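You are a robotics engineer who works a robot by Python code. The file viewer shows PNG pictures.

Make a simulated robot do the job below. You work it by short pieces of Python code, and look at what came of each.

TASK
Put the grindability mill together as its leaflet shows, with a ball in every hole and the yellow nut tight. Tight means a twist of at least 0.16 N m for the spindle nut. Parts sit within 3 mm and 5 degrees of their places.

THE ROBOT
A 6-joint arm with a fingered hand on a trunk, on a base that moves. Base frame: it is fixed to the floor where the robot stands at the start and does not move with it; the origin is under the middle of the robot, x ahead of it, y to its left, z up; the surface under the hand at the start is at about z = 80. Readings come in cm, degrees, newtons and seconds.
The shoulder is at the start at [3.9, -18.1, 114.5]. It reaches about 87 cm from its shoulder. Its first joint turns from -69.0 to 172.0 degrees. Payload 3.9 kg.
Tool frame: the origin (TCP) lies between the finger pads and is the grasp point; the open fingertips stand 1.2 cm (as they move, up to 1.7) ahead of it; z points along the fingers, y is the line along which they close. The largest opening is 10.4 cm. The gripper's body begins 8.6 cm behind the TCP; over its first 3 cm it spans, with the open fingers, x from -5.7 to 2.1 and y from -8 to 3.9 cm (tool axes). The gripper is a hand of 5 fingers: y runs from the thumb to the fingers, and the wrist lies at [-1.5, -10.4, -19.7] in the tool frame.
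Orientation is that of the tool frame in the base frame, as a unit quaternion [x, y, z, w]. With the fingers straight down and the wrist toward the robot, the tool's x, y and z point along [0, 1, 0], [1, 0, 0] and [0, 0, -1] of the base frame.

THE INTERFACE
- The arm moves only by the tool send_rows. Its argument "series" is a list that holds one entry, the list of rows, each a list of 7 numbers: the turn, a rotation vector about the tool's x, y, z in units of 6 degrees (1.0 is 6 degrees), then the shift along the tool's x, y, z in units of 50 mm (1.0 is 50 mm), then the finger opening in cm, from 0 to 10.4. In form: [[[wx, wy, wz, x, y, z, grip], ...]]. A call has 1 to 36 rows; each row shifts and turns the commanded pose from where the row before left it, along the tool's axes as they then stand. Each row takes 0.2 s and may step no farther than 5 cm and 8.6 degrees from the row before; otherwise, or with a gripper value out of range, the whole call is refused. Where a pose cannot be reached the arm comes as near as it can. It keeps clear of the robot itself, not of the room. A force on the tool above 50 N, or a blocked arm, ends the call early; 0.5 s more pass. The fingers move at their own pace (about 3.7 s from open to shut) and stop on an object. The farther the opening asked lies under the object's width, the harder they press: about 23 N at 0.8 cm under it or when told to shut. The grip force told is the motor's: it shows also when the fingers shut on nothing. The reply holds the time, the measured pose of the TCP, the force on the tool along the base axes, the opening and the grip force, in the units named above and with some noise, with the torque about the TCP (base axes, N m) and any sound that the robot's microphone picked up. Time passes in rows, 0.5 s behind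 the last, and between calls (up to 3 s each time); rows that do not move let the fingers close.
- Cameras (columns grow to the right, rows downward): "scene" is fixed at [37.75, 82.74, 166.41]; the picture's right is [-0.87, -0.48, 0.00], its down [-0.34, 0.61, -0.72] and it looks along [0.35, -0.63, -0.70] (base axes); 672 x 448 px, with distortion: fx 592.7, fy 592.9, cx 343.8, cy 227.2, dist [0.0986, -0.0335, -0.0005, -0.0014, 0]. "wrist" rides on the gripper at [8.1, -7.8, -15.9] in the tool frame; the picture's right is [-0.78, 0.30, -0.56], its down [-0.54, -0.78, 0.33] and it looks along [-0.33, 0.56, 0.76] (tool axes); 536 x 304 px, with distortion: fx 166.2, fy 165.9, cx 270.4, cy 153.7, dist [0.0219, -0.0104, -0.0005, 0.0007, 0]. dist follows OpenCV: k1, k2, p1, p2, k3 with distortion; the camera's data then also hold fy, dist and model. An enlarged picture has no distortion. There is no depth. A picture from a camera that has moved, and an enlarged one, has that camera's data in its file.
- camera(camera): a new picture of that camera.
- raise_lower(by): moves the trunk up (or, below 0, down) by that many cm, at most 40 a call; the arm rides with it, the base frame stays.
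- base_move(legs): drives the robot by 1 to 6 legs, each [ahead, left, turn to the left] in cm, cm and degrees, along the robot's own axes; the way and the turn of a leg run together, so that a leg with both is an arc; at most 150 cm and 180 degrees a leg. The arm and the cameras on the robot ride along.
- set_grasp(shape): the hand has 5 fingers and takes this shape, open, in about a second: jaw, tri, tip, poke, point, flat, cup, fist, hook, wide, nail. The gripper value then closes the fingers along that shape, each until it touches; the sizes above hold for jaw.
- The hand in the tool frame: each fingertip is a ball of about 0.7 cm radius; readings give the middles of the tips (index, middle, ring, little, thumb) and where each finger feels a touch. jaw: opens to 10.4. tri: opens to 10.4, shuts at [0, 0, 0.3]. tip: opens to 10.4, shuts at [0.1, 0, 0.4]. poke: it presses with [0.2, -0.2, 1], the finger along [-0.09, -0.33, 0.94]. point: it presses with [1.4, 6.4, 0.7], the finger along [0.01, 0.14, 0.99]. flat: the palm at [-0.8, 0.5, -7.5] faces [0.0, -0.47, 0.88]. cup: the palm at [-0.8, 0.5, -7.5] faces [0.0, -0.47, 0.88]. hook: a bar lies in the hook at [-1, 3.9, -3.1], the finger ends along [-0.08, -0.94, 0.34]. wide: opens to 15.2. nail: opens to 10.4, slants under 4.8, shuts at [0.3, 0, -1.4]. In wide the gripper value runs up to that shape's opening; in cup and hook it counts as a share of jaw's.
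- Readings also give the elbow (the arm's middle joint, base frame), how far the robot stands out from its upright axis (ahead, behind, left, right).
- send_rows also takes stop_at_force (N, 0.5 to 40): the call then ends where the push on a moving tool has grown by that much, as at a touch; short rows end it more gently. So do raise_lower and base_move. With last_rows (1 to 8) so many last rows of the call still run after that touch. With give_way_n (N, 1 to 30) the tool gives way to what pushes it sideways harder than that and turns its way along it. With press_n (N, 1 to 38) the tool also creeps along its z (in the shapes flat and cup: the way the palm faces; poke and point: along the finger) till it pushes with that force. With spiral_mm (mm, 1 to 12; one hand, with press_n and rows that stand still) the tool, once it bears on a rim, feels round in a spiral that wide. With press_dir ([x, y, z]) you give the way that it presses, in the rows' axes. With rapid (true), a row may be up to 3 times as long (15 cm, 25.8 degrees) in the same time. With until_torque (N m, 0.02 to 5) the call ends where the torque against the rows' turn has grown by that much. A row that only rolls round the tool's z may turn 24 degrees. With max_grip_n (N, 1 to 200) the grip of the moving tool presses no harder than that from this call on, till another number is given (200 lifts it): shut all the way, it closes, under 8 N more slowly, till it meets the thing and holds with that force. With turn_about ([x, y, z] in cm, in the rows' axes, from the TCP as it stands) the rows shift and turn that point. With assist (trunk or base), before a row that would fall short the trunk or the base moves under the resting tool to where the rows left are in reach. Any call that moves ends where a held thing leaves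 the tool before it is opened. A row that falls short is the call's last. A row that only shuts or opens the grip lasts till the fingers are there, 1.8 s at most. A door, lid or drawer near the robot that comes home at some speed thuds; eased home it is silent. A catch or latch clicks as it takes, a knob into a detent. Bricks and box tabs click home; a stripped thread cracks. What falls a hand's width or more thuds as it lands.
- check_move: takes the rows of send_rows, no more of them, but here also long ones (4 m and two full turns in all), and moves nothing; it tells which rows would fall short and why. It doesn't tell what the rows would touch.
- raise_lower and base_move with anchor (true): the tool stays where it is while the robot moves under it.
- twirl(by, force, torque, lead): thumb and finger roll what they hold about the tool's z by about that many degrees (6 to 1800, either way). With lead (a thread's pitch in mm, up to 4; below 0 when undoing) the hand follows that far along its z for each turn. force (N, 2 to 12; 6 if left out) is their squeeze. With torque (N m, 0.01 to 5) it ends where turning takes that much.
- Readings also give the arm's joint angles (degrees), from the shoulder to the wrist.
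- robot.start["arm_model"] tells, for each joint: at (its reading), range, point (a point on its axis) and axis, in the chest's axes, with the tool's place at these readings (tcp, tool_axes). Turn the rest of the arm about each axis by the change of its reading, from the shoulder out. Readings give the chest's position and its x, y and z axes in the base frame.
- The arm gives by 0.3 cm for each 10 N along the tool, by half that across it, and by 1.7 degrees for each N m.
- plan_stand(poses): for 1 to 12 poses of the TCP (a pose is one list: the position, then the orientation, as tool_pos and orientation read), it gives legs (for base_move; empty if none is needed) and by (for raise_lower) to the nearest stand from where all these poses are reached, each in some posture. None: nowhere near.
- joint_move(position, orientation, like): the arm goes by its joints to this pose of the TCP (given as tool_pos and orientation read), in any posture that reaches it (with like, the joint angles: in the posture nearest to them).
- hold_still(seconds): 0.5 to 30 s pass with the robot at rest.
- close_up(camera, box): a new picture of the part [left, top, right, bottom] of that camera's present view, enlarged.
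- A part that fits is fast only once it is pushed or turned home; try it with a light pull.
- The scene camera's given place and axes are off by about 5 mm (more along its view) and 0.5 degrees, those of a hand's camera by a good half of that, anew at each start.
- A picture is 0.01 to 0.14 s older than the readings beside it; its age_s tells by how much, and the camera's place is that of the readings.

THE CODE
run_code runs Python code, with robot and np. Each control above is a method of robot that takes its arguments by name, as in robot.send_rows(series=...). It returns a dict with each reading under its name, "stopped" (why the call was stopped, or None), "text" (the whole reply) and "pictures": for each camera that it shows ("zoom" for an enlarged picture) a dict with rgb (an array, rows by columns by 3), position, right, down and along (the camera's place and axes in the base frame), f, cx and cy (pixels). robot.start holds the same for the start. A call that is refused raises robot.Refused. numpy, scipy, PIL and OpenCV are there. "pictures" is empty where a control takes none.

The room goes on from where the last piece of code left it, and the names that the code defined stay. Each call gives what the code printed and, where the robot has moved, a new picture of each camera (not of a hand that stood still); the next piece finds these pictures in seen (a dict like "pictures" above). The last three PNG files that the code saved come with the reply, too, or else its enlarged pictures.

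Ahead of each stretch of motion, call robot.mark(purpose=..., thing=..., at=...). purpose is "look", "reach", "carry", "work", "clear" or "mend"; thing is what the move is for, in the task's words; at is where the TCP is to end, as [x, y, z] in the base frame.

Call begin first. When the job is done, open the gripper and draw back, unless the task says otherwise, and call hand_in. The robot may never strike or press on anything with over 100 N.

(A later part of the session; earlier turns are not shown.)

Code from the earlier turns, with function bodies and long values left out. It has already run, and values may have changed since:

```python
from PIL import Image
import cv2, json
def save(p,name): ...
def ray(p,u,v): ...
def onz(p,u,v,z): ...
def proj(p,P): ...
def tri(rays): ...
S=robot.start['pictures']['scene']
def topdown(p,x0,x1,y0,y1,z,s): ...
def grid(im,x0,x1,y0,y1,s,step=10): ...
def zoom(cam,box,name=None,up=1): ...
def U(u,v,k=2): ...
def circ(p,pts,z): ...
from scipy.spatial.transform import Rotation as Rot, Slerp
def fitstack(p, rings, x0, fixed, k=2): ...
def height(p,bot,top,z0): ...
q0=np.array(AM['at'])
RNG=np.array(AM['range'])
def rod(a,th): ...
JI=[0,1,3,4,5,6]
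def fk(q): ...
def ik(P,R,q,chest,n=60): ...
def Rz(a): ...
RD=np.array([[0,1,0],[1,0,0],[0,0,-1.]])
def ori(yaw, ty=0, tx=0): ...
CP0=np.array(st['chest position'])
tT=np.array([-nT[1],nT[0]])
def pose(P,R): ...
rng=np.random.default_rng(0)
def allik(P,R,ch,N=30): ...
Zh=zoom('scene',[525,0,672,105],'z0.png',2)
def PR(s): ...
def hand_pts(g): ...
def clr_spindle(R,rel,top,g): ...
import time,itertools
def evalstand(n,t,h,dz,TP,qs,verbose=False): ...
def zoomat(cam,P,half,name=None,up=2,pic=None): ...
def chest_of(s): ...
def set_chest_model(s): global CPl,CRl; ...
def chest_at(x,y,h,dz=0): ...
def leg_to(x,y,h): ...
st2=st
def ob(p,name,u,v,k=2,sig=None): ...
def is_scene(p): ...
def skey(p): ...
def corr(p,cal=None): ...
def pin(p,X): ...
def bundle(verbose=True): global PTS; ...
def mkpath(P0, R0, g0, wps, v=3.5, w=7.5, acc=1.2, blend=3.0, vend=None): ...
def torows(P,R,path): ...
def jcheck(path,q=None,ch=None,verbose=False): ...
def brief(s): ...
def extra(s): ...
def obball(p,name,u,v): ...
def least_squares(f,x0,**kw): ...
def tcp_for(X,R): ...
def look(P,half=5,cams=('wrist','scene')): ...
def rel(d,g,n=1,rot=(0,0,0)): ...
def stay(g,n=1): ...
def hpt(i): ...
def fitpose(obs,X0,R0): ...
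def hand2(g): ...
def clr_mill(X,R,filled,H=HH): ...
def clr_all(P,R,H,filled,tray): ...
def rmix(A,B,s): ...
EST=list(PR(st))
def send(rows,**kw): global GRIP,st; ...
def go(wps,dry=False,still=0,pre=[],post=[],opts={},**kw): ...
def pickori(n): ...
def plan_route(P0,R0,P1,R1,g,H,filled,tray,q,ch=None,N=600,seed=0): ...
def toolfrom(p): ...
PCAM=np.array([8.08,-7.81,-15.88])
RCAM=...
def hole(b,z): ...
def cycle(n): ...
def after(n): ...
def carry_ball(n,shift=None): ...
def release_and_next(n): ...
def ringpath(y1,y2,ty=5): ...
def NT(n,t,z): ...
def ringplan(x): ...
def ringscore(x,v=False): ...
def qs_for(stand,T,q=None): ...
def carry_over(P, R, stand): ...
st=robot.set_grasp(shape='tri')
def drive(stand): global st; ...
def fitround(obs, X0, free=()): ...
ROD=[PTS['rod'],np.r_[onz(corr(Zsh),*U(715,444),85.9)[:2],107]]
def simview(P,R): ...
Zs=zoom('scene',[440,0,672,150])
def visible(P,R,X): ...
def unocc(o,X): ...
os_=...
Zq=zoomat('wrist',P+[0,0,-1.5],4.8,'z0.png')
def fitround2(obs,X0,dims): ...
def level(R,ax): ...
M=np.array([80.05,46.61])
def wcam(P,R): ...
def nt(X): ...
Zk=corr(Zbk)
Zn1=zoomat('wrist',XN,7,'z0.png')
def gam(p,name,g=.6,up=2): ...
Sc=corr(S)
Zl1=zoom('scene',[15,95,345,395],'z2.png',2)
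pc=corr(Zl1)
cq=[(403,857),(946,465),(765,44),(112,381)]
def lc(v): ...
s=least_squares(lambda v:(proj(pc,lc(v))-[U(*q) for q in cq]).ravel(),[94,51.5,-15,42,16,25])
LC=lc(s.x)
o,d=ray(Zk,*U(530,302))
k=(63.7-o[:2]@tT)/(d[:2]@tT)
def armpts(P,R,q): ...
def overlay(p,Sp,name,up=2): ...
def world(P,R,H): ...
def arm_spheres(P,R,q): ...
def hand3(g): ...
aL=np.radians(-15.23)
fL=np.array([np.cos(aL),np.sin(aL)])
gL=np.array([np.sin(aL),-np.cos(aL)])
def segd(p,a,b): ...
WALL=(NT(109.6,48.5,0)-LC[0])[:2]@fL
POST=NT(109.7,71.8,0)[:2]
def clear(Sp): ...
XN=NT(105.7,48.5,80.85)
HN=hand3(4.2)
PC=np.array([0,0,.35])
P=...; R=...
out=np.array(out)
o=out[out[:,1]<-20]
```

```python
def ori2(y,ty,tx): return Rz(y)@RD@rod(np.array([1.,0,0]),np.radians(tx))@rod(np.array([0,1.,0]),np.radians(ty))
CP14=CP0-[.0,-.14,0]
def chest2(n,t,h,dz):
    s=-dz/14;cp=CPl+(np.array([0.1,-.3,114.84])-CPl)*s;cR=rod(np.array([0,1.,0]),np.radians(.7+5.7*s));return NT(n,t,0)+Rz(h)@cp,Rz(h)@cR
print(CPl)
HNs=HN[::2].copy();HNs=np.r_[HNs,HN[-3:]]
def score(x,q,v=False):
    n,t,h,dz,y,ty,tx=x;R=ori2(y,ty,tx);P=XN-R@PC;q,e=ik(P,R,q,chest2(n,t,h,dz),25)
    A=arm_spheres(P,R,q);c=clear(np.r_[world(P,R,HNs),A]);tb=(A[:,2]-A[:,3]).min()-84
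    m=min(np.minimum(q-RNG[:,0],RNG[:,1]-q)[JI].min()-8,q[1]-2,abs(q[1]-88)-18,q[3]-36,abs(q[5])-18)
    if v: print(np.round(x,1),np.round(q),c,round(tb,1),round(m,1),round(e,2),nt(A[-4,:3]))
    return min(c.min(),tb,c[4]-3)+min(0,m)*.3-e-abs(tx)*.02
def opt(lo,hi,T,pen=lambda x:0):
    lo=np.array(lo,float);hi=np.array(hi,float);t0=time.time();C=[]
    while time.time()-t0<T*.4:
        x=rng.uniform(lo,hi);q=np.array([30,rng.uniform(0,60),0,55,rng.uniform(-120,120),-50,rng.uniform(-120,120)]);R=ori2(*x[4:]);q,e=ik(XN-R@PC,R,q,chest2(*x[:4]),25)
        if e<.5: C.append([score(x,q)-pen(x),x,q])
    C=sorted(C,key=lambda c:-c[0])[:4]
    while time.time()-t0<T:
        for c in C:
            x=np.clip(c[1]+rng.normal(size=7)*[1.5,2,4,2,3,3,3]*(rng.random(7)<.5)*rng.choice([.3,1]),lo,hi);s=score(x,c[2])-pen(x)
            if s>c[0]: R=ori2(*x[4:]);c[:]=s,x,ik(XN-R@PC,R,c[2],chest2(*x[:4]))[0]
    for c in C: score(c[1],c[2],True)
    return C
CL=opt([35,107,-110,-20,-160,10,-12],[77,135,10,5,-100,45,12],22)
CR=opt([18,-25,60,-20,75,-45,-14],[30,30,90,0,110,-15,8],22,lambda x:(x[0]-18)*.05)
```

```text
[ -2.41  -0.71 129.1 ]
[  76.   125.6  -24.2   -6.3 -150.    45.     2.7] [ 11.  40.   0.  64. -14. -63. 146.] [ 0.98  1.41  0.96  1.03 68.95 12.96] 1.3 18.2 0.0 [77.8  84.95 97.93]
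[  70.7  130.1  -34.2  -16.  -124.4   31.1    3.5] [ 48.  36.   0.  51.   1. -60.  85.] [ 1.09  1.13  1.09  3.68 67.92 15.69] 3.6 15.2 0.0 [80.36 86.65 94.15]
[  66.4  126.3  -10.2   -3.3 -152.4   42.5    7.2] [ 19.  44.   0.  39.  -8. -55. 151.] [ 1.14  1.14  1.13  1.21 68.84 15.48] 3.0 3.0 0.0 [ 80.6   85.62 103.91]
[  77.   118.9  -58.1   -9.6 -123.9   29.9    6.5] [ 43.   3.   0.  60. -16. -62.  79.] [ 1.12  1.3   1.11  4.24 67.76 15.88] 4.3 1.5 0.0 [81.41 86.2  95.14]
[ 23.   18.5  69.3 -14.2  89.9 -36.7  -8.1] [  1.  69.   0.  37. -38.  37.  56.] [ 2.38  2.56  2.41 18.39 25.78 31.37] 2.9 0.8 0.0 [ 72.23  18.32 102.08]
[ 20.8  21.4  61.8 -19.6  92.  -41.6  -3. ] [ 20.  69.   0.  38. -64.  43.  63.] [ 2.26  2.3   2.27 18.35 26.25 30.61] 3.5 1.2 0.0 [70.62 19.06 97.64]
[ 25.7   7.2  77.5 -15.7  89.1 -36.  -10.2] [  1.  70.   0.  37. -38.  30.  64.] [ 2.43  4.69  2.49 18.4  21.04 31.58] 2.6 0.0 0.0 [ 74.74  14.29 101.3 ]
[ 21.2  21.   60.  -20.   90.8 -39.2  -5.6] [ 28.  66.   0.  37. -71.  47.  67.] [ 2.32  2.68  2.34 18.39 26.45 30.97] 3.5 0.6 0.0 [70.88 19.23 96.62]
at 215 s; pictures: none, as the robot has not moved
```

```python
def score(x,q,v=False):
    n,t,h,dz,y,ty,tx=x;R=ori2(y,ty,tx);chx=chest2(n,t,h,dz);S_=[]
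    for d in ((0,0,0),(-1.5,-6,3),(-6,-18,6)):
        P=XN-R@PC+NT(*d);q2,e=ik(P,R,q,chx,25);jump=np.abs(q2-q).max() if S_ else 0;q=q2
        A=arm_spheres(P,R,q);c=clear(np.r_[world(P,R,HNs),A]);tb=(A[:,2]-A[:,3]).min()-84
        m=min(np.minimum(q-RNG[:,0],RNG[:,1]-q)[JI].min()-8,q[1]-2,abs(q[1]-88)-18,q[3]-38,abs(q[5])-18)
        if v: print(np.round(x,1),np.round(q),c,round(tb,1),round(m,1),round(e,2),nt(A[-4,:3]))
        S_.append(min(c.min(),tb,c[4]-3)+min(0,m)*.2-e-abs(tx)*.03-max(0,jump-50)*.05)
    return min(S_)
def opt(lo,hi,T,qs,pen=lambda x:0):
    lo=np.array(lo,float);hi=np.array(hi,float);t0=time.time();C=[]
    while time.time()-t0<T*.35:
        x=rng.uniform(lo,hi);q=np.array(qs,float);q[[4,6]]=rng.uniform(-160,160,2);R=ori2(*x[4:]);q,e=ik(XN-R@PC,R,q,chest2(*x[:4]),25)
        if e<.5 and q[5]*qs[5]>0 and (q[1]-88)*(qs[1]-88)>0: C.append([score(x,q)-pen(x),x,q])
    C=sorted(C,key=lambda c:-c[0])[:2]
    while time.time()-t0<T and C:
        for c in C:
            x=np.clip(c[1]+rng.normal(size=7)*[1.5,2,4,2,3,3,3]*(rng.random(7)<.5)*rng.choice([.3,1]),lo,hi);s=score(x,c[2])-pen(x)
            if s>c[0]: R=ori2(*x[4:]);c[:]=s,x,ik(XN-R@PC,R,c[2],chest2(*x[:4]))[0]
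    C=sorted(C,key=lambda c:-c[0])
    if C: print(score(C[0][1],C[0][2],True))
    return C
for qs in ([20,50,0,50,0,-40,0],[20,50,0,50,0,40,0],[-30,120,0,50,0,-40,0],[-30,120,0,50,0,40,0]):
    print(qs);opt([18,-30,45,-14,75,-45,-12],[28,35,95,0,110,-15,8],13,qs,lambda x:(x[0]-18)*.03-x[3]*.02)
```

```text
[20, 50, 0, 50, 0, -40, 0]
[ 27.3  24.   55.   -0.4  89.5 -34.6   0.3] [ 29.  43.   0.  43.  70. -40. -94.] [ 2.39 -3.29 -1.37 17.76 30.33 29.2 ] 6.4 4.8 0.0 [ 71.1   23.54 108.73]
[ 27.3  24.   55.   -0.4  89.5 -34.6   0.3] [  4.  55.   0.  68.  76. -35. -76.] [ 3.74 -3.21  1.9  23.94 20.27 32.17] 9.4 15.2 0.0 [ 71.78  12.62 109.99]
[ 27.3  24.   55.   -0.4  89.5 -34.6   0.3] [-44.  75.   0.  72.   5.  19.  24.] [ 7.94  4.57  5.14 36.69 15.38 37.13] 11.7 -4.7 2.3 [ 70.45   3.17 120.82]
-3.2964285126113593
[20, 50, 0, 50, 0, 40, 0]
[ 28.   27.   45.  -10.3  99.  -32.7  -2.1] [ 40.  46.   0.  32. -95.  59.  59.] [ 2.01  1.63  3.57 18.09 28.73 31.75] 5.4 -6.1 0.0 [ 73.73  21.69 101.35]
[ 28.   27.   45.  -10.3  99.  -32.7  -2.1] [ 23.  56.   0.  50. -82.  58.  67.] [ 3.36  3.46  3.9  24.27 21.25 33.32] 8.6 11.6 0.0 [ 73.22  13.44 101.87]
[ 28.   27.   45.  -10.3  99.  -32.7  -2.1] [-18.  78.   0.  62. -36.  49.  54.] [ 7.56  5.35  5.68 37.03  9.89 37.68] 11.3 -7.8 3.56 [ 68.33   2.66 109.64]
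0.18204033178982515
[-30, 120, 0, 50, 0, -40, 0]
[-30, 120, 0, 50, 0, 40, 0]
[ 28.   35.   53.9 -13.6 106.7 -39.5 -12. ] [-62.  98.   0.  64.  52.  53.  -3.] [ 1.2   0.09  4.36 18.83 33.86 31.13] 3.0 -7.8 0.01 [ 78.59  24.34 114.14]
[ 28.   35.   53.9 -13.6 106.7 -39.5 -12. ] [-34.  78.   0.  52.   7.  58.  20.] [ 2.86  6.77  3.82 25.01 25.69 32.02] 4.6 -8.4 2.49 [ 72.86  18.03 108.97]
[ 28.   35.   53.9 -13.6 106.7 -39.5 -12. ] [-55.  78.   0.  39.  26.  87.  10.] [ 6.91  6.19  6.69 37.77 27.33 26.57] 8.1 -7.9 5.73 [ 68.05  21.63 110.2 ]
-1.8410636823544664
at 215 s; pictures: none, as the robot has not moved
```

```python
DS=((0,0,0),(-1.2,-5,3),(-2,-13.5,4))
def score(x,q,v=False):
    n,t,h,dz,y,ty,tx=x;R=ori2(y,ty,tx);chx=chest2(n,t,h,dz);S_=[]
    for d in DS:
        P=XN-R@PC+NT(*d);q2,e=ik(P,R,q,chx,25);jump=np.abs(q2-q).max() if S_ else 0;q=q2
        A=arm_spheres(P,R,q);Sp=np.r_[world(P,R,HNs),A];c=clear(Sp);tb=(A[:,2]-A[:,3]).min()-84
        if d==DS[-1]: c=np.min([clear(Sp+[0,0,k,0]) for k in (0,5,10,15,20,25)],0)
        m=min(np.minimum(q-RNG[:,0],RNG[:,1]-q)[JI].min()-8,q[1]-2,abs(q[1]-88)-18,q[3]-36,abs(q[5])-18)
        if v: print(np.round(x,1),np.round(q),c,round(tb,1),round(m,1),round(e,2),nt(A[-4,:3]))
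        S_.append(min(c.min(),tb,c[4]-3)+min(0,m)*.2-e-abs(tx)*.03-max(0,jump-50)*.05)
    return min(S_)
qs=[20,50,0,50,0,40,0]
C1=opt([22,5,35,-20,80,-42,-10],[29,35,70,-5,105,-25,5],25,qs,lambda x:(x[0]-18)*.02-x[3]*.01)
DS=((0,0,0),(-1.2,-4,3.5));score_ds=DS
def score2(x,q,v=False):
    n,t,h,dz,y,ty,tx=x;R=ori2(y,ty,tx);chx=chest2(n,t,h,dz);S_=[]
    for d in DS:
        P=XN-R@PC+NT(*d);q,e=ik(P,R,q,chx,25)
        A=arm_spheres(P,R,q);Sp=np.r_[world(P,R,HNs),A];c=clear(Sp);tb=(A[:,2]-A[:,3]).min()-84
        m=min(np.minimum(q-RNG[:,0],RNG[:,1]-q)[JI].min()-8,q[1]-2,abs(q[1]-88)-20,q[3]-38,abs(q[5])-18)
        if v: print(np.round(x,1),np.round(q),c,round(tb,1),round(m,1),round(e,2),nt(A[-4,:3]))
        S_.append(min(c.min(),tb,c[4]-3,c[1]-.7)+min(0,m)*.2-e-abs(tx)*.03)
    return min(S_)
score1=score;score=score2
C2=opt([20,0,40,-16,80,-42,-10],[28,35,85,-5,105,-25,5],20,qs,lambda x:(x[0]-18)*.02-x[3]*.01)
```

```text
[ 26.4  28.   41.2 -16.4  92.2 -33.1  -3.7] [  44.   47.    0.   42. -101.   60.   74.] [ 2.29  2.31  2.3  18.06 28.03 31.49] 4.8 6.5 0.0 [72.63 20.53 95.84]
[ 26.4  28.   41.2 -16.4  92.2 -33.1  -3.7] [ 33.  56.   0.  54. -91.  60.  80.] [ 3.36  2.33  4.12 23.2  21.86 32.92] 6.4 13.9 0.0 [72.36 14.29 96.86]
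[ 26.4  28.   41.2 -16.4  92.2 -33.1  -3.7] [  8.  73.   0.  62. -61.  50.  72.] [ 3.95  3.65  4.94 31.69 13.17 37.3 ] 9.3 -2.7 0.0 [ 71.3    5.59 102.35]
2.1776786852282792
[ 27.3  25.1  50.7 -14.5  95.2 -30.5  -2.2] [ 34.  55.   0.  41. -91.  58.  73.] [ 2.17  3.03  2.62 17.9  27.22 31.76] 6.2 3.5 0.0 [74.75 19.46 98.68]
[ 27.3  25.1  50.7 -14.5  95.2 -30.5  -2.2] [ 19.  66.   0.  54. -77.  55.  79.] [ 2.97  2.88  4.56 22.07 21.51 32.56] 9.9 2.4 0.0 [ 75.06  13.16 101.41]
2.1096479164930884
at 215 s; pictures: none, as the robot has not moved
```

```python
def rray(p,uv,rb):
    o,d=ray(p,*uv);T=Rz(-rb[2]);return T@(o-[rb[0],rb[1],0]),T@d
def ony(r,y): o,d=r;return o+d*(y-o[1])/d[1]
rbA=(24.08,42.53,7.0);rbB=(8.78,-23.59,8.6);rb0=(.2,-.1,0);rbC=(23.24,75.72,7.7)
print(tri([rray(Sc,(528,327),rbA),rray(Sc,(648,215),rbB)]))
pC=wcam([70.59,52.68,109.84],ori(62,42,-15))
for y in (-10,-14):
    print('A',[ony(rray(Sc,q,rbA),y) for q in ((528,327),(555,314),(615,323))])
    print('B',[ony(rray(Sc,q,rbB),y) for q in ((672,203),(648,215),(620,275),(603,345))])
    print('0',[ony(rray(Sc,q,rb0),y) for q in ((672,342),(640,380),(618,430))])
    print('C',[ony(rray(pC,q,rbC),-y) for q in ((82,125),(112,162),(150,203),(190,240))])
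Image.fromarray(np.clip((S['rgb'][300:,520:]/255.)**.6*255,0,255).astype(np.uint8)).resize((912,888),Image.BICUBIC).save('z0.png')
print(robot.plan_stand(poses=[pose(XN,ori2(92,-33,-3))])['text'])
print('edge',[nt(onz(Sc,*q,79.9)) for q in ((494,281),(330,446),(650,124))])
```

```text
(array([  6.87, -66.4 ,  38.29]), [np.float64(3.658472407357218), np.float64(3.65847240735723)])
A [array([ 14.69, -10.  , 108.87]), array([ 12.44, -10.  , 112.42]), array([  6.56, -10.  , 113.73])]
B [array([ 14.32, -10.  ,  84.12]), array([ 17.38, -10.  ,  79.85]), array([ 17.23, -10.  ,  60.95]), array([ 13.77, -10.  ,  34.96])]
0 [array([ 15.93, -10.  ,  67.85]), array([ 17.19, -10.  ,  53.31]), array([ 15.77, -10.  ,  33.14])]
C [array([ 15.1 ,  10.  , 107.09]), array([14.25, 10.  , 95.51]), array([13.81, 10.  , 75.29]), array([14.95, 10.  , 41.19])]
A [array([ 14.36, -14.  , 104.09]), array([ 11.93, -14.  , 107.94]), array([  5.55, -14.  , 109.36])]
B [array([ 13.22, -14.  ,  81.15]), array([ 16.39, -14.  ,  76.73]), array([ 16.23, -14.  ,  57.14]), array([ 12.65, -14.  ,  30.21])]
0 [array([ 14.99, -14.  ,  63.6 ]), array([ 16.3 , -14.  ,  48.44]), array([ 14.82, -14.  ,  27.39])]
C [array([ 13.17,  14.  , 105.65]), array([12.25, 14.  , 93.16]), array([11.78, 14.  , 71.33]), array([13.01, 14.  , 34.52])]
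legs: [[-7.5, -45.0, 0.0]]
by: -30.0
edge [array([47.5 , 14.27, 79.9 ]), array([47.95, 59.39, 79.9 ]), array([ 47.62, -56.71,  79.9 ])]
at 215 s; pictures: scene, wrist, z0.png
```

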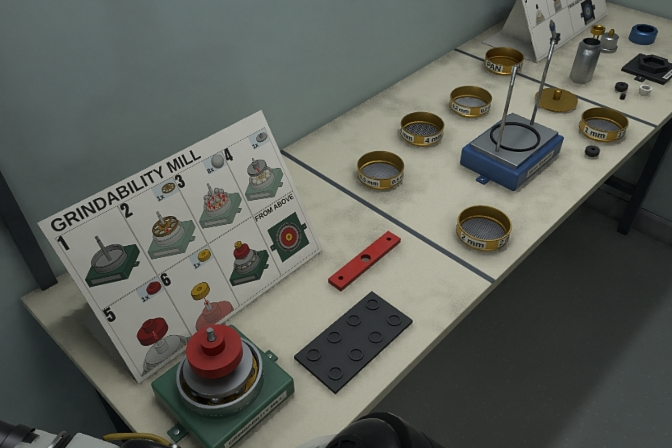

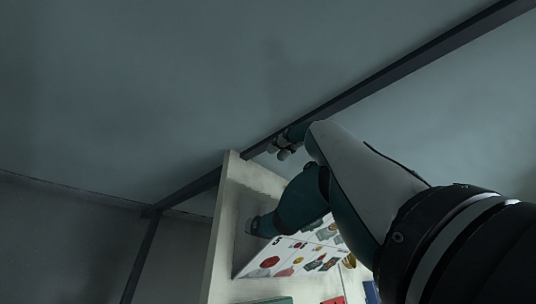

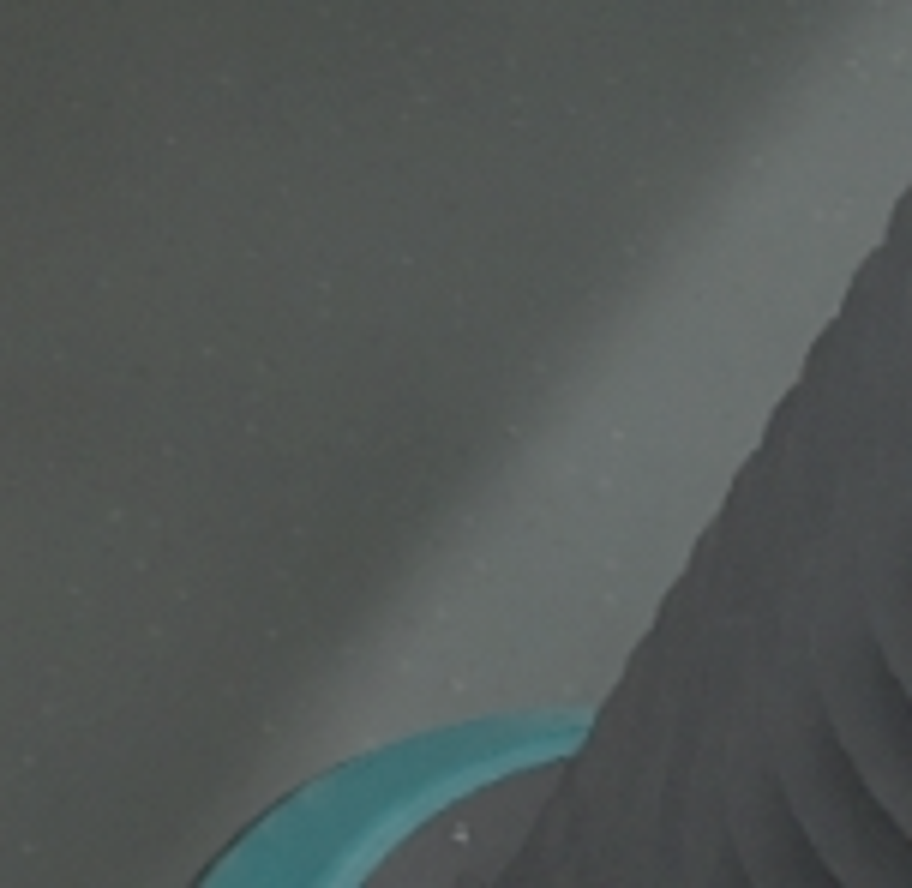

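```python
def colgap(x): th=np.radians(x[2]+13.8);return 47.5-(x[0]+17.5*np.cos(th)+13*np.sin(th))
pen=lambda x:max(0,3-colgap(x))*.5-x[3]*.01-colgap(x)*.02
score=score1;DS=((0,0,0),(-1.2,-5,3),(-2,-12.5,4))
C1=opt([18,10,35,-25,80,-42,-10],[28,38,70,-10,105,-25,5],28,qs,pen);print(colgap(C1[0][1]))
score=score2;DS=((0,0,0),(-1.2,-4,3.5))
C2=opt([18,0,40,-22,80,-42,-10],[28,35,85,-5,105,-25,5],22,qs,pen);print(colgap(C2[0][1]))
```

```text
[ 25.1  15.1  50.5 -20.6  89.6 -34.8  -9.2] [  53.   48.    0.   36. -102.   53.   79.] [ 2.38  4.5   2.5  18.39 22.84 31.66] 2.8 0.3 0.0 [73.2  17.   93.78]
[ 25.1  15.1  50.5 -20.6  89.6 -34.8  -9.2] [ 40.  58.   0.  51. -93.  54.  88.] [ 3.45  2.44  4.01 23.53 18.03 33.12] 3.5 12.4 0.0 [73.68 10.25 94.  ]
[ 25.1  15.1  50.5 -20.6  89.6 -34.8  -9.2] [ 10.  76.   0.  63. -61.  41.  84.] [ 4.06  3.51  4.68 30.99  9.67 36.89] 7.9 -5.6 0.01 [73.7   0.9  99.56]
2.0979322640475027
3.099079162241118
[ 24.6  26.8  49.1 -18.5  93.3 -33.2  -7.3] [ 37.  57.   0.  40. -84.  58.  70.] [ 2.25  3.19  3.07 18.37 27.74 31.88] 4.1 1.7 0.0 [72.73 20.22 95.84]
[ 24.6  26.8  49.1 -18.5  93.3 -33.2  -7.3] [ 22.  68.   0.  52. -69.  55.  75.] [ 3.35  2.97  4.39 22.53 21.7  32.71] 7.8 0.1 0.0 [72.71 14.03 98.58]
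2.0305463877181067
3.379823160127387
at 215 s; pictures: none, as the robot has not moved
```

```python
SN=np.array([24.5,26,46.5]);RN=ori2(92,-33,-5);DZ=-19;PNg=XN-RN@PC;qN=np.array([37,55,0,42,-88,58,72.])
def show(tag,P,R,stand,dz,q,g=4.5):
    q,e=ik(P,R,q,chest2(*stand,dz));A=arm_spheres(P,R,q);print(tag,nt(P),np.round(q),round(e,2),clear(np.r_[world(P,R,hand3(g)),A]).round(1),round((A[:,2]-A[:,3]).min(),1));return q
show('grasp',PNg,RN,SN,DZ,qN)
Ph=PNg+NT(-2,-2,5);show('hover',Ph,RN,SN,DZ,qN)
SNp=SN-[0,11,0];Pp=Ph+NT(0,-11,0)
show('pre',Pp,RN,SNp,DZ,qN)
for dz in (-19,-10,0): qh=show('up',Pp+[0,0,7+19+dz],RN,SNp,dz,qN)
SB=np.array([-2,15,46.5]);Pb=Pp+[0,0,26]+NT(SB[0]-SNp[0],0,0)
for k in (0,8,14,20): show('in',Pb+NT(k,0,0),RN,SB+[k,0,0],0,qh)
def simleg(leg,start,N=10):
    out=[]
    for s in np.linspace(0,1,N+1):
        th=np.radians(leg[2]*s)+1e-9;V=np.array([[np.sin(th),-(1-np.cos(th))],[1-np.cos(th),np.sin(th)]])/th
        out.append(np.r_[np.array(start[:2])+Rz(start[2])[:2,:2]@V@(np.array(leg[:2])*s),start[2]+leg[2]*s])
    return out
qn=np.array(st['joint angles'])
def body(q,b,g=10):
    c=chest_at(*b);p,r,_,_=fk(q);P=c[0]+c[1]@p;R=c[1]@r;return P,np.r_[world(P,R,hand3(g)),arm_spheres(P,R,q)]
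leg=leg_to(*NT(*SB[:2],0)[:2],SB[2])
for b in simleg(leg,st['robot x, y, heading']): P,Sp=body(qn,b);print('leg',nt(np.r_[b[:2],0])[:2],nt(P),clear(Sp).round(1))
for s in np.linspace(0,1,9): P,Sp=body(qn+(qh-qn)*s,b);print('joint',nt(P),clear(Sp).round(1),round((Sp[:,2]-Sp[:,3]).min()))
```

```text
grasp [105.52  48.42  81.14] [ 45.  53.   0.  40. -96.  60.  74.] 0.01 [ 2.3  2.6  2.4 18.2 28.1 31.6] 88.4
hover [103.52  46.42  86.14] [ 37.  61.   0.  54. -90.  61.  85.] 0.0 [ 4.2  0.7  3.8 20.6 23.5 30.7] 90.2
pre [103.52  35.42  86.14] [ 37.  61.   0.  54. -90.  61.  85.] 0.0 [ 3.9  5.2  5.  31.3 12.9 37. ] 90.2
up [103.52  35.42  93.14] [ 45.  63.   0.  55. -95.  68.  91.] 0.0 [ 3.8  4.   6.6 31.3 13.8 37.1] 92.8
up [103.52  35.42 102.14] [  46.   60.    0.   52. -100.   70.   89.] 0.01 [ 3.9  4.2  9.4 31.3 14.3 38.2] 101.8
up [103.52  35.42 112.14] [  47.   56.    0.   48. -105.   70.   88.] 0.0 [ 3.9 10.2 15.6 31.3 17.6 41.5] 112.2
in [ 77.02  35.42 112.14] [  47.   56.    0.   48. -105.   70.   88.] 0.0 [30.4 14.1 16.  43.9 22.4 27.6] 112.2
in [ 85.02  35.42 112.14] [  47.   56.    0.   48. -105.   70.   88.] 0.0 [22.4  7.2 10.9 38.8 19.3 30.6] 112.2
in [ 91.02  35.42 112.14] [  47.   56.    0.   48. -105.   70.   88.] 0.0 [16.4  4.   9.4 35.7 17.2 33.6] 112.2
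in [ 97.02  35.42 112.14] [  47.   56.    0.   48. -105.   70.   88.] 0.0 [10.4  5.8 11.3 33.1 16.6 37.1] 112.2
leg [13.24 92.25] [ 88.07  87.29 103.35] [16.3 11.5 20.7 18.8 93.4 19.4]
leg [10.01 84.98] [ 84.99  83.74 103.35] [19.2  9.4 18.  19.4 88.5 17.7]
leg [ 7.15 77.56] [ 82.1   80.03 103.35] [22.   6.8 15.5 20.6 83.6 15.2]
leg [ 4.65 70.01] [ 79.39  76.19 103.35] [24.6  6.1 12.9 22.3 78.7 10.6]
leg [ 2.54 62.34] [ 76.88  72.22 103.35] [27.   7.6 11.2 24.5 73.8  6.4]
leg [ 0.81 54.57] [ 74.57  68.12 103.35] [29.2  9.5 11.  27.  68.9  4.1]
leg [-0.54 46.73] [ 72.46  63.92 103.35] [31.2 11.3 12.1 29.8 63.9  4. ]
leg [-1.49 38.84] [ 70.56  59.62 103.35] [33.  12.9 13.9 32.8 59.   4.2]
leg [-2.06 30.9 ] [ 68.88  55.23 103.35] [34.6 14.3 15.5 35.9 54.1  7.4]
leg [-2.23 22.95] [ 67.42  50.76 103.35] [36.1 15.5 16.9 39.1 49.3 11.8]
leg [-2. 15.] [ 66.18  46.23 103.35] [37.2 16.5 18.1 42.4 44.6 14.7]
joint [ 66.18  46.23 103.35] [37.2 16.5 18.1 42.4 44.6 14.7] 100
joint [ 73.78  45.66 110.43] [30.3 14.9 15.7 37.1 41.5 18.5] 101
joint [ 78.26  45.82 117.83] [27.1 17.4 17.7 34.2 38.4 23.2] 102
joint [ 79.95  46.92 123.63] [27.  17.6 19.4 33.  35.3 24.9] 103
joint [ 79.83  48.42 126.4 ] [28.5 18.9 21.4 32.8 32.4 26.2] 105
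joint [ 79.03  49.15 125.65] [28.5 18.7 21.2 33.5 29.7 28.1] 106
joint [ 78.32  47.75 121.96] [28.6 16.8 18.9 35.  27.3 29.6] 108
joint [ 77.8   43.23 116.77] [28.9 14.4 15.7 37.8 24.6 25.3] 110
joint [ 76.97  35.45 111.91] [29.7 13.2 16.5 43.2 22.3 25.3] 110
at 215 s; pictures: none, as the robot has not moved
```

```python
robot.mark(purpose='reach',thing='yellow nut',at=PNg.tolist())
st=robot.set_grasp(shape='tip');GRIP=10.4
drive(SB);assert st['stopped'] is None
Pb2,Rb2=carry_over(Pp+NT(.5,0,26.5),RN,SNp)
qh,e=ik(Pb2,Rb2,qh,chest_of(st));print(qh,e)
st=robot.joint_move(position=Pb2.tolist(),orientation=Rot.from_matrix(Rb2).as_quat().tolist(),like=qh.tolist());brief(st);extra(st);EST[:]=Pb2,Rb2
```

```text
stopped: None | t 222.0 [74.56, 29.08, 103.0] F [0.0, 0.2, 0.2] T [0.01, 0.01, 0.01] gap 10.01 gf 0.1 q [42.3, 10.4, 0.0, 71.5, -32.0, -79.4, 33.8]
[1.06, 14.66, 46.9]
[  50.49   55.42    0.     44.15 -106.79   71.22   85.28] 0.0012683394866077704
stopped: None | t 226.7 [83.26, 16.12, 112.5] F [-0.7, 0.5, 0.0] T [0.02, 0.0, 0.0] gap 10.01 gf 0.0 q [49.9, 55.7, 0.0, 46.1, -107.1, 71.4, 86.8]
at 227 s; pictures: scene, wrist
```

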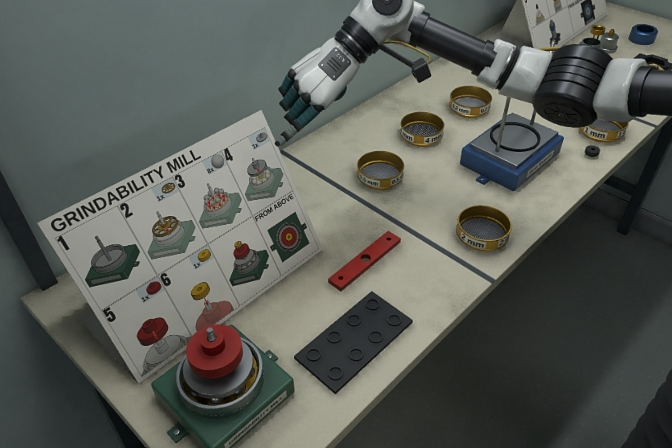

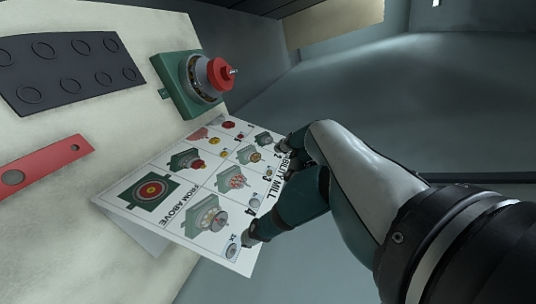

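```python
import inspect
from PIL import Image
a=robot.camera(camera='scene')['pictures']['scene'];b=robot.camera(camera='wrist')['pictures']['wrist']
Image.fromarray(a['rgb']).resize((1344,896),Image.LANCZOS).save('s.png');Image.fromarray(b['rgb']).resize((1340,760),Image.LANCZOS).save('w.png')
```

```text
at 227 s; pictures: s.png, w.png
```

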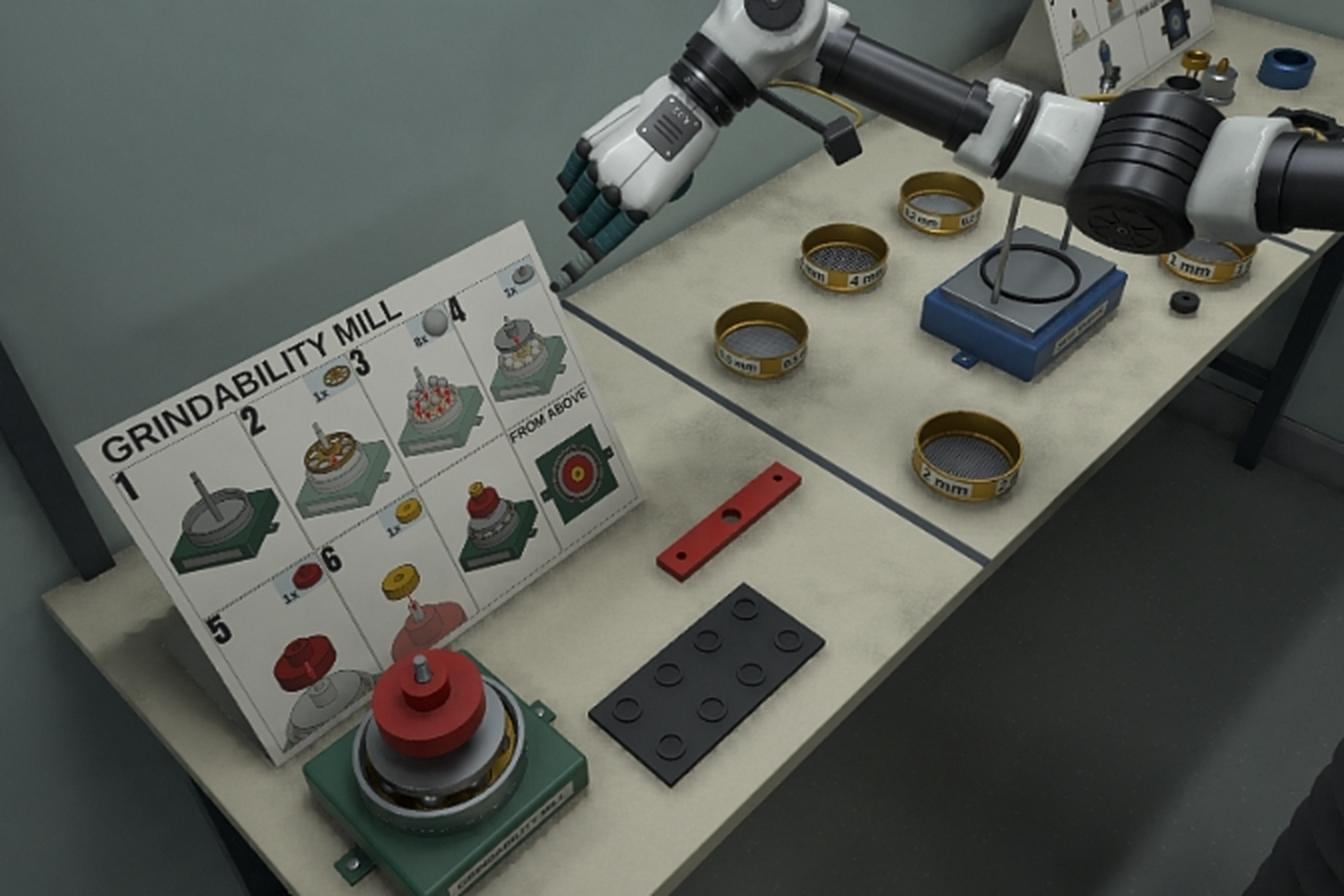

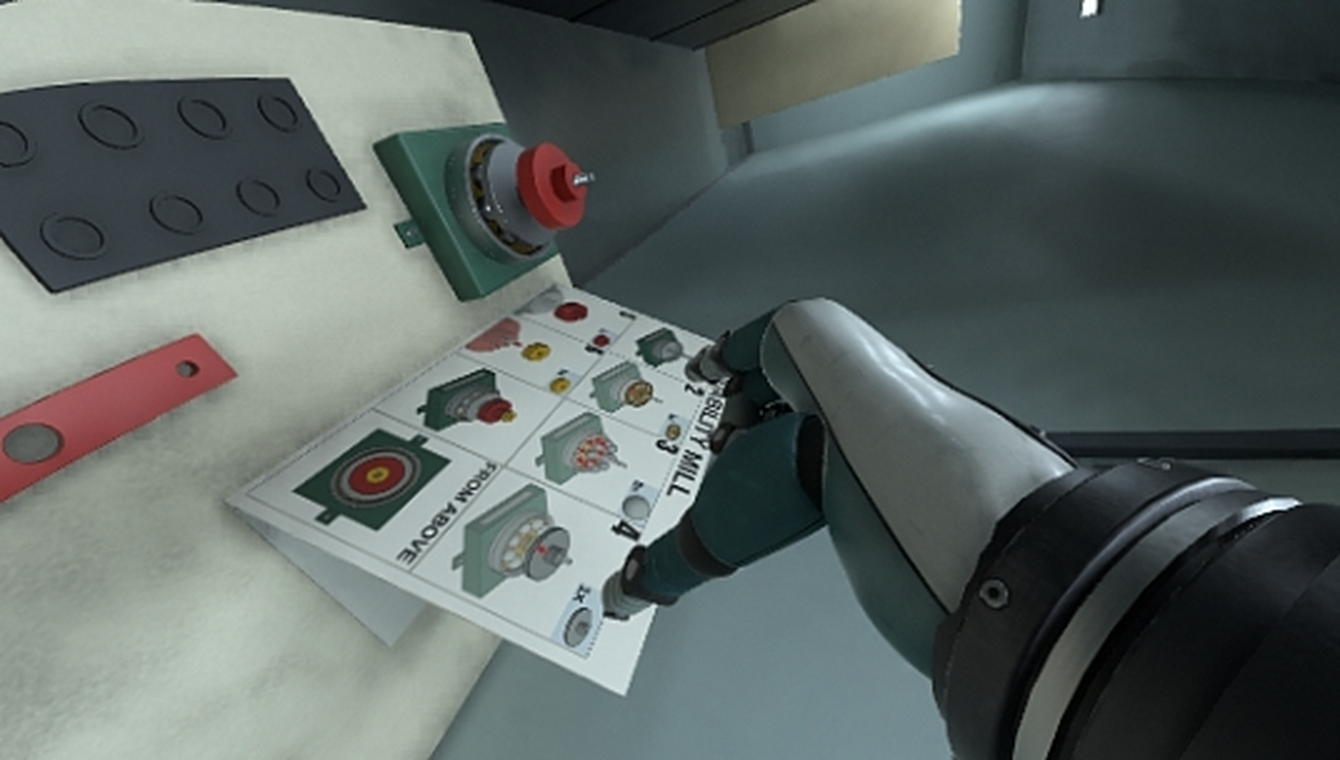

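```python
q=np.array(st['joint angles']);b0=st['robot x, y, heading'];leg=leg_to(*NT(SNp[0],SNp[1],0)[:2],SNp[2]);print(leg)
for b in simleg(leg,b0,10):
    P,Sp=body(q,b,10.4);print(np.round(b,1),nt(P),clear(Sp).round(1))
Pe=P.copy()
for dz in np.linspace(0,-19,6):
    q=show('dn',Pe+[0,0,dz],RN,SNp,dz,q,10.4)
print(WALL,fL,gL)
```

```text
[13.73048264741613, -23.227343977012573, -0.3999999999999986]
[ 1.  14.7 46.9] [ 76.8   35.82 112.92] [29.7 13.7 17.  43.  23.3 25.4]
[ 3.7 14.1 46.9] [ 79.51  35.83 112.92] [27.  11.4 15.5 41.  22.1 26.2]
[ 6.3 13.5 46.8] [ 82.22  35.83 112.92] [24.3  9.1 13.8 39.1 21.1 27.3]
[ 9.  12.9 46.8] [ 84.93  35.83 112.92] [21.6  7.  12.3 37.2 20.2 28.6]
[11.6 12.3 46.7] [ 87.65  35.83 112.92] [18.9  5.4 11.1 35.5 19.2 30. ]
[14.2 11.7 46.7] [ 90.36  35.83 112.92] [16.2  4.6 10.5 33.9 18.4 31.6]
[16.8 11.1 46.7] [ 93.07  35.82 112.92] [13.5  5.1 10.5 32.5 17.8 33.3]
[19.5 10.5 46.6] [ 95.78  35.81 112.92] [10.8  5.9 11.2 31.2 17.6 35.1]
[22.1  9.9 46.6] [ 98.5   35.8  112.92] [ 8.1  7.  12.4 30.1 17.6 37.1]
[24.7  9.3 46.5] [101.21  35.79 112.92] [ 5.4  8.7 14.  29.1 18.  39.1]
[27.4  8.7 46.5] [103.92  35.78 112.92] [ 2.7 10.8 15.9 28.4 18.6 41.1]
dn [103.92  35.78 112.92] [  50.   56.    0.   46. -107.   71.   87.] 0.0 [ 2.7 10.8 16.  28.4 18.6 41.2] 112.8
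dn [103.92  35.78 109.12] [  50.   57.    0.   48. -105.   71.   88.] 0.0 [ 2.7  8.4 13.6 28.4 16.8 39.8] 108.7
dn [103.92  35.78 105.32] [  49.   58.    0.   49. -103.   71.   88.] 0.0 [ 2.7  6.3 11.2 28.4 15.6 38.7] 104.7
dn [103.92  35.78 101.52] [  49.   59.    0.   51. -102.   71.   89.] 0.0 [ 2.7  4.4  9.3 28.4 15.  37.9] 100.8
dn [103.92  35.78  97.72] [  49.   61.    0.   52. -100.   71.   90.] 0.0 [ 2.7  3.9  7.9 28.4 14.8 37.3] 96.9
dn [103.92  35.78  93.92] [ 48.  62.   0.  53. -98.  70.  90.] 0.0 [ 2.7  4.2  7.  28.4 14.7 37.1] 93.0
31.609056279978226 [ 0.96 -0.26] [-0.26 -0.96]
at 227 s; pictures: none, as the robot has not moved
```

```python
SNp=np.array([24,14.5,46.5])
robot.mark(purpose='reach',thing='yellow nut',at=[float(x) for x in PNg])
drive(SNp);print(nt(PR(st)[0]));print(st['text'])
```

```text
stopped: None | t 229.2 [108.55, 9.32, 112.65] F [0.3, 0.3, 0.5] T [-0.01, -0.02, 0.0] gap 10.01 gf 0.1 q [49.9, 55.7, 0.0, 46.3, -107.1, 71.4, 87.0]
[26.84, 8.13, 46.5]
[103.19  34.94 112.65]
clock: 229.2
tool_pos: [108.55, 9.32, 112.65]
orientation: [-0.004, 0.958, 0.046, 0.283]
wrist_force: [0.3, 0.3, 0.5]
ft_torque: [-0.01, -0.02, 0.0]
finger_gap: 10.01
grasp_force: 0.1
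shape: tip
fingertips: [[-0.09, 5.42, 0.35], [-0.88, -0.28, -4.72], [-2.53, -0.63, -5.51], [-3.59, -0.79, -6.23], [0.02, -5.89, 0.17]]
joint angles: [49.9, 55.7, 0.0, 46.3, -107.1, 71.4, 87.0]
elbow: [71.14, -10.37, 119.09]
trunk travel left (down, up): [-39.4, 6.3]
robot x, y, heading: [26.84, 8.13, 46.5]
stands out: [62.6, 31.0, 28.7, 70.5]
chest position: [25.22, 6.1, 129.05]
chest axes: [[0.6906, 0.7232, -0.0128], [-0.7232, 0.6906, 0.0046], [0.0122, 0.0061, 0.9999]]
at 229 s; pictures: scene, wrist
```

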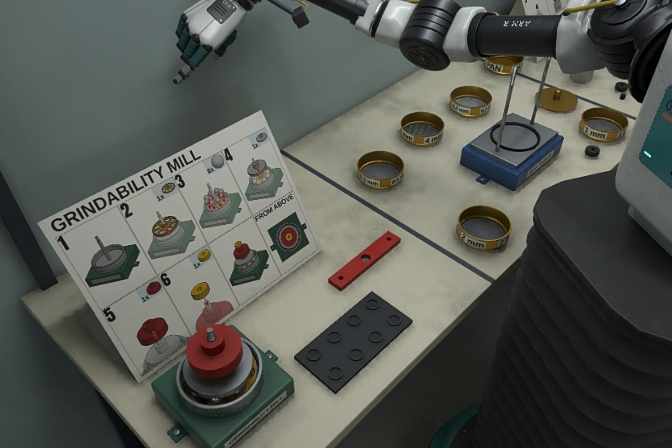

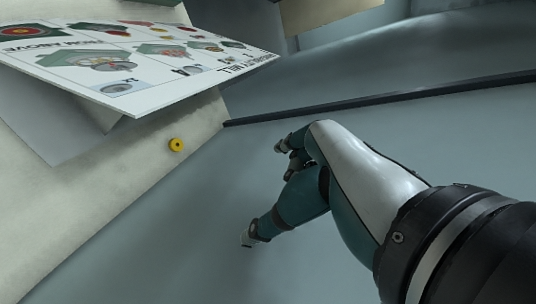

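```python
W1=seen['wrist']
zn1=zoom('wrist',[177-22,145-12.5,177+22,145+12.5],'z0.png',2)
zn1b=zoom('wrist',[0,60,300,230],'z1.png',2)
print(nt(onz(corr(W1),177,145,81.1)))
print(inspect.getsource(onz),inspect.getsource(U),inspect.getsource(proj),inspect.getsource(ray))
```

```text
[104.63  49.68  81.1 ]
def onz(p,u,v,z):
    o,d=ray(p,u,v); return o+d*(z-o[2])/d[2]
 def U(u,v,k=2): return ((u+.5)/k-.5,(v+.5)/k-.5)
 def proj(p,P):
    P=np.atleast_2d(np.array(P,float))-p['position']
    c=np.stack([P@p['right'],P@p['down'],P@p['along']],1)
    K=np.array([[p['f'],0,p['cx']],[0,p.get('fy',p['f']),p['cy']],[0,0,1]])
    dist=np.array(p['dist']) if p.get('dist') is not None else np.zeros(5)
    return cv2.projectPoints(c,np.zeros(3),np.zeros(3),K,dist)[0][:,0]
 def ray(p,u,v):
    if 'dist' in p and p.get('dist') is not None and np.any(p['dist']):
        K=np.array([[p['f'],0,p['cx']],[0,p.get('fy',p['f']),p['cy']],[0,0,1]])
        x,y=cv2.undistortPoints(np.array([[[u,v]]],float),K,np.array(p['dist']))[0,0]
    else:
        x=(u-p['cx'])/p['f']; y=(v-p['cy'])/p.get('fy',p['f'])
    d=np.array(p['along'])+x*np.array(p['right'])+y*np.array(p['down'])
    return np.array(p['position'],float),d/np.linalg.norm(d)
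at 229 s; pictures: z0.png, z1.png
```

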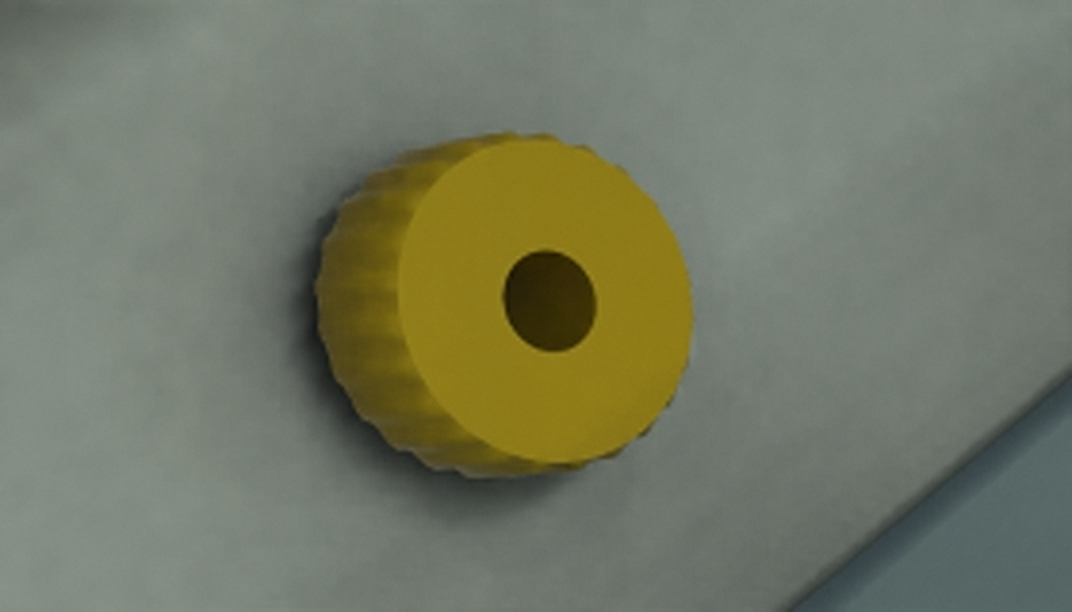

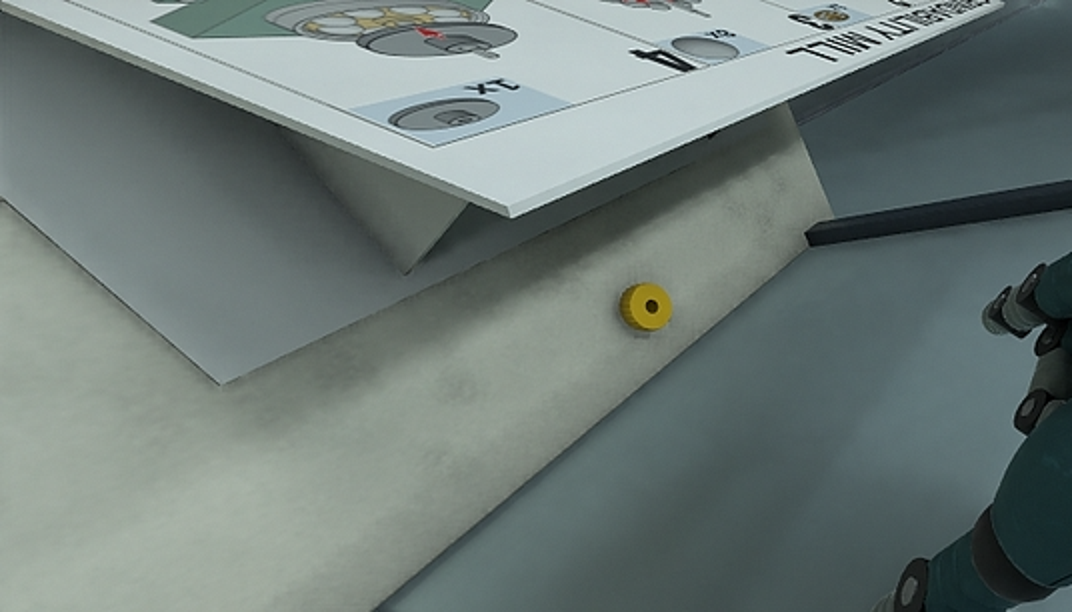

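```python
top=[(398,275),(410,215),(450,160),(520,136),(600,160),(660,220),(692,320),(675,395),(630,445),(570,463),(500,446),(440,392),(408,333)]
hole=[(503,295),(547,250),(597,305),(553,352)]
bot=[(316,288),(325,238),(345,200),(325,350),(360,417),(398,450),(435,469)]
r=fitstack(corr(zn1),[('r','z',top),('h','z',hole),('rb','zb',bot)],dict(x=113.5,y=23,r=1.6,h=.5,z=81.3,rb=1.65),dict(zb=79.85));print(r)
r=fitstack(corr(zn1),[('r','z',top),('h','z',hole),('r','zb',bot)],dict(x=113.5,y=23,r=1.6,h=.5,z=81.3),dict(zb=79.85));print(r,nt([r[0]['x'],r[0]['y'],r[0]['z']]))
for nm,p in dict(edge1=(372,610),edge2=(600,422),edge3=(808,248),plate=(221,385),plate0=(2,200),plate2=(600,208),foot=(408,273)).items(): print(nm,nt(onz(corr(zn1b),*U(*p),79.9)))
print(proj(corr(zn1b),LC[2])*2,proj(corr(zn1b),LC[3])*2)
```

```text
({'x': 113.62, 'y': 23.54, 'r': 1.74, 'h': 0.55, 'z': 80.96, 'rb': 1.86}, 0.032)
({'x': 113.53, 'y': 23.43, 'r': 1.73, 'h': 0.55, 'z': 81.15}, 0.036) [104.66  49.83  81.15]
edge1 [109.05  27.68  79.9 ]
edge2 [109.43  42.22  79.9 ]
edge3 [109.96  70.42  79.9 ]
plate [96.55 30.73 79.9 ]
plate0 [87.81 30.83 79.9 ]
plate2 [97.11 51.57 79.9 ]
foot [95.66 39.33 79.9 ]
[[492.51 214.53]] [[1003.86    5.54]]
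at 229 s; pictures: none, as the robot has not moved
```

```python
XN=NT(104.7,49.9,80.85);print(RNG)
o,d=ray(corr(zn1b),*U(511,212));X=o+d*((LC[2]-o)@d);print(nt(X),nt(LC[2]),nt(o))
q0=np.array(st['joint angles'])
for yaw in (84,88,92):
  for ty in (-24,-28,-33):
    for tx in (0,-3):
        R=ori2(yaw,ty,tx);P=XN-R@PC
        show((yaw,ty,tx),P,R,(24,27,46.5),-19,q0,5.0)
```

```text
[[ -66.  170.]
 [ -23.  147.]
 [   0.    0.]
 [   2.  144.]
 [-164.  164.]
 [-115.  115.]
 [-172.  172.]]
[ 92.35  30.72 106.69] [ 92.28  30.46 106.53] [ 90.96  22.66 120.8 ]
(84, -24, 0) [104.56  49.88  81.17] [   3.   30.    0.    2. -164.  115.   70.] 17.45 [ 2.4 -2.1 -3.  16.2 29.6 29.1] 91.4
(84, -24, -3) [104.56  49.86  81.17] [   3.   29.    0.    2. -158.  115.   63.] 16.45 [ 2.4 -2.  -1.3 16.5 29.3 29.6] 90.7
(84, -28, 0) [104.54  49.88  81.16] [   4.   29.    0.    2. -156.  115.   58.] 15.46 [ 2.8 -3.5 -1.8 16.3 31.6 28.6] 90.8
(84, -28, -3) [104.54  49.86  81.16] [   3.   29.    0.    2. -146.  115.   49.] 14.07 [ 2.8 -3.4 -1.3 16.6 30.9 29.1] 90.2
(84, -33, 0) [104.51  49.87  81.14] [   4.   32.    0.    2. -125.  108.   27.] 9.06 [ 3.4 -3.4 -1.7 16.5 31.8 28.1] 90.6
(84, -33, -3) [104.51  49.86  81.14] [   4.   32.    0.    2. -119.  111.   22.] 8.67 [ 3.3 -3.4 -1.2 16.7 31.6 28.5] 90.2
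(88, -24, 0) [104.56  49.87  81.17] [   2.   30.    0.    2. -164.  115.   69.] 17.7 [ 2.6 -1.  -1.1 16.2 27.8 30.3] 91.4
(88, -24, -3) [104.56  49.85  81.17] [   2.   29.    0.    2. -160.  115.   62.] 16.98 [ 2.5 -0.6 -0.5 16.5 28.  30.8] 90.7
(88, -28, 0) [104.54  49.87  81.16] [   3.   29.    0.    2. -158.  115.   57.] 15.9 [ 3.  -2.7 -0.9 16.4 29.9 29.8] 90.8
(88, -28, -3) [104.54  49.85  81.16] [   3.   29.    0.    2. -151.  115.   51.] 15.02 [ 2.9 -2.2 -0.3 16.6 29.  30.3] 90.2
(88, -33, 0) [104.51  49.86  81.14] [   4.   30.    0.    2. -139.  113.   36.] 11.81 [ 3.4 -2.8 -0.7 16.6 31.3 29.4] 90.2
(88, -33, -3) [104.52  49.85  81.14] [   3.   30.    0.    2. -133.  115.   31.] 11.33 [ 3.4 -2.8 -0.2 16.8 31.  29.8] 89.7
(92, -24, 0) [104.56  49.86  81.17] [   1.   30.    0.    2. -164.  115.   67.] 18.09 [ 2.6  0.  -0.2 16.3 25.7 30.6] 91.4
(92, -24, -3) [104.57  49.85  81.17] [   1.   29.    0.    2. -162.  115.   60.] 17.53 [ 2.5  0.6  0.4 16.5 26.4 30.8] 90.7
(92, -28, 0) [104.54  49.86  81.16] [   2.   29.    0.    2. -160.  115.   56.] 16.36 [ 3.  -1.3  0.  16.5 28.6 30.2] 90.8
(92, -28, -3) [104.55  49.84  81.16] [   2.   28.    0.    2. -155.  115.   51.] 15.84 [ 2.9 -0.6  0.6 16.7 27.5 30.4] 90.1
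(92, -33, 0) [104.52  49.85  81.14] [   3.   29.    0.    2. -147.  115.   40.] 13.57 [ 3.2 -3.1  0.3 16.7 29.9 29.7] 90.0
(92, -33, -3) [104.52  49.83  81.14] [   2.   29.    0.    2. -141.  115.   36.] 12.95 [ 3.2 -2.5  0.8 16.9 28.7 29.9] 89.5
at 229 s; pictures: none, as the robot has not moved
```

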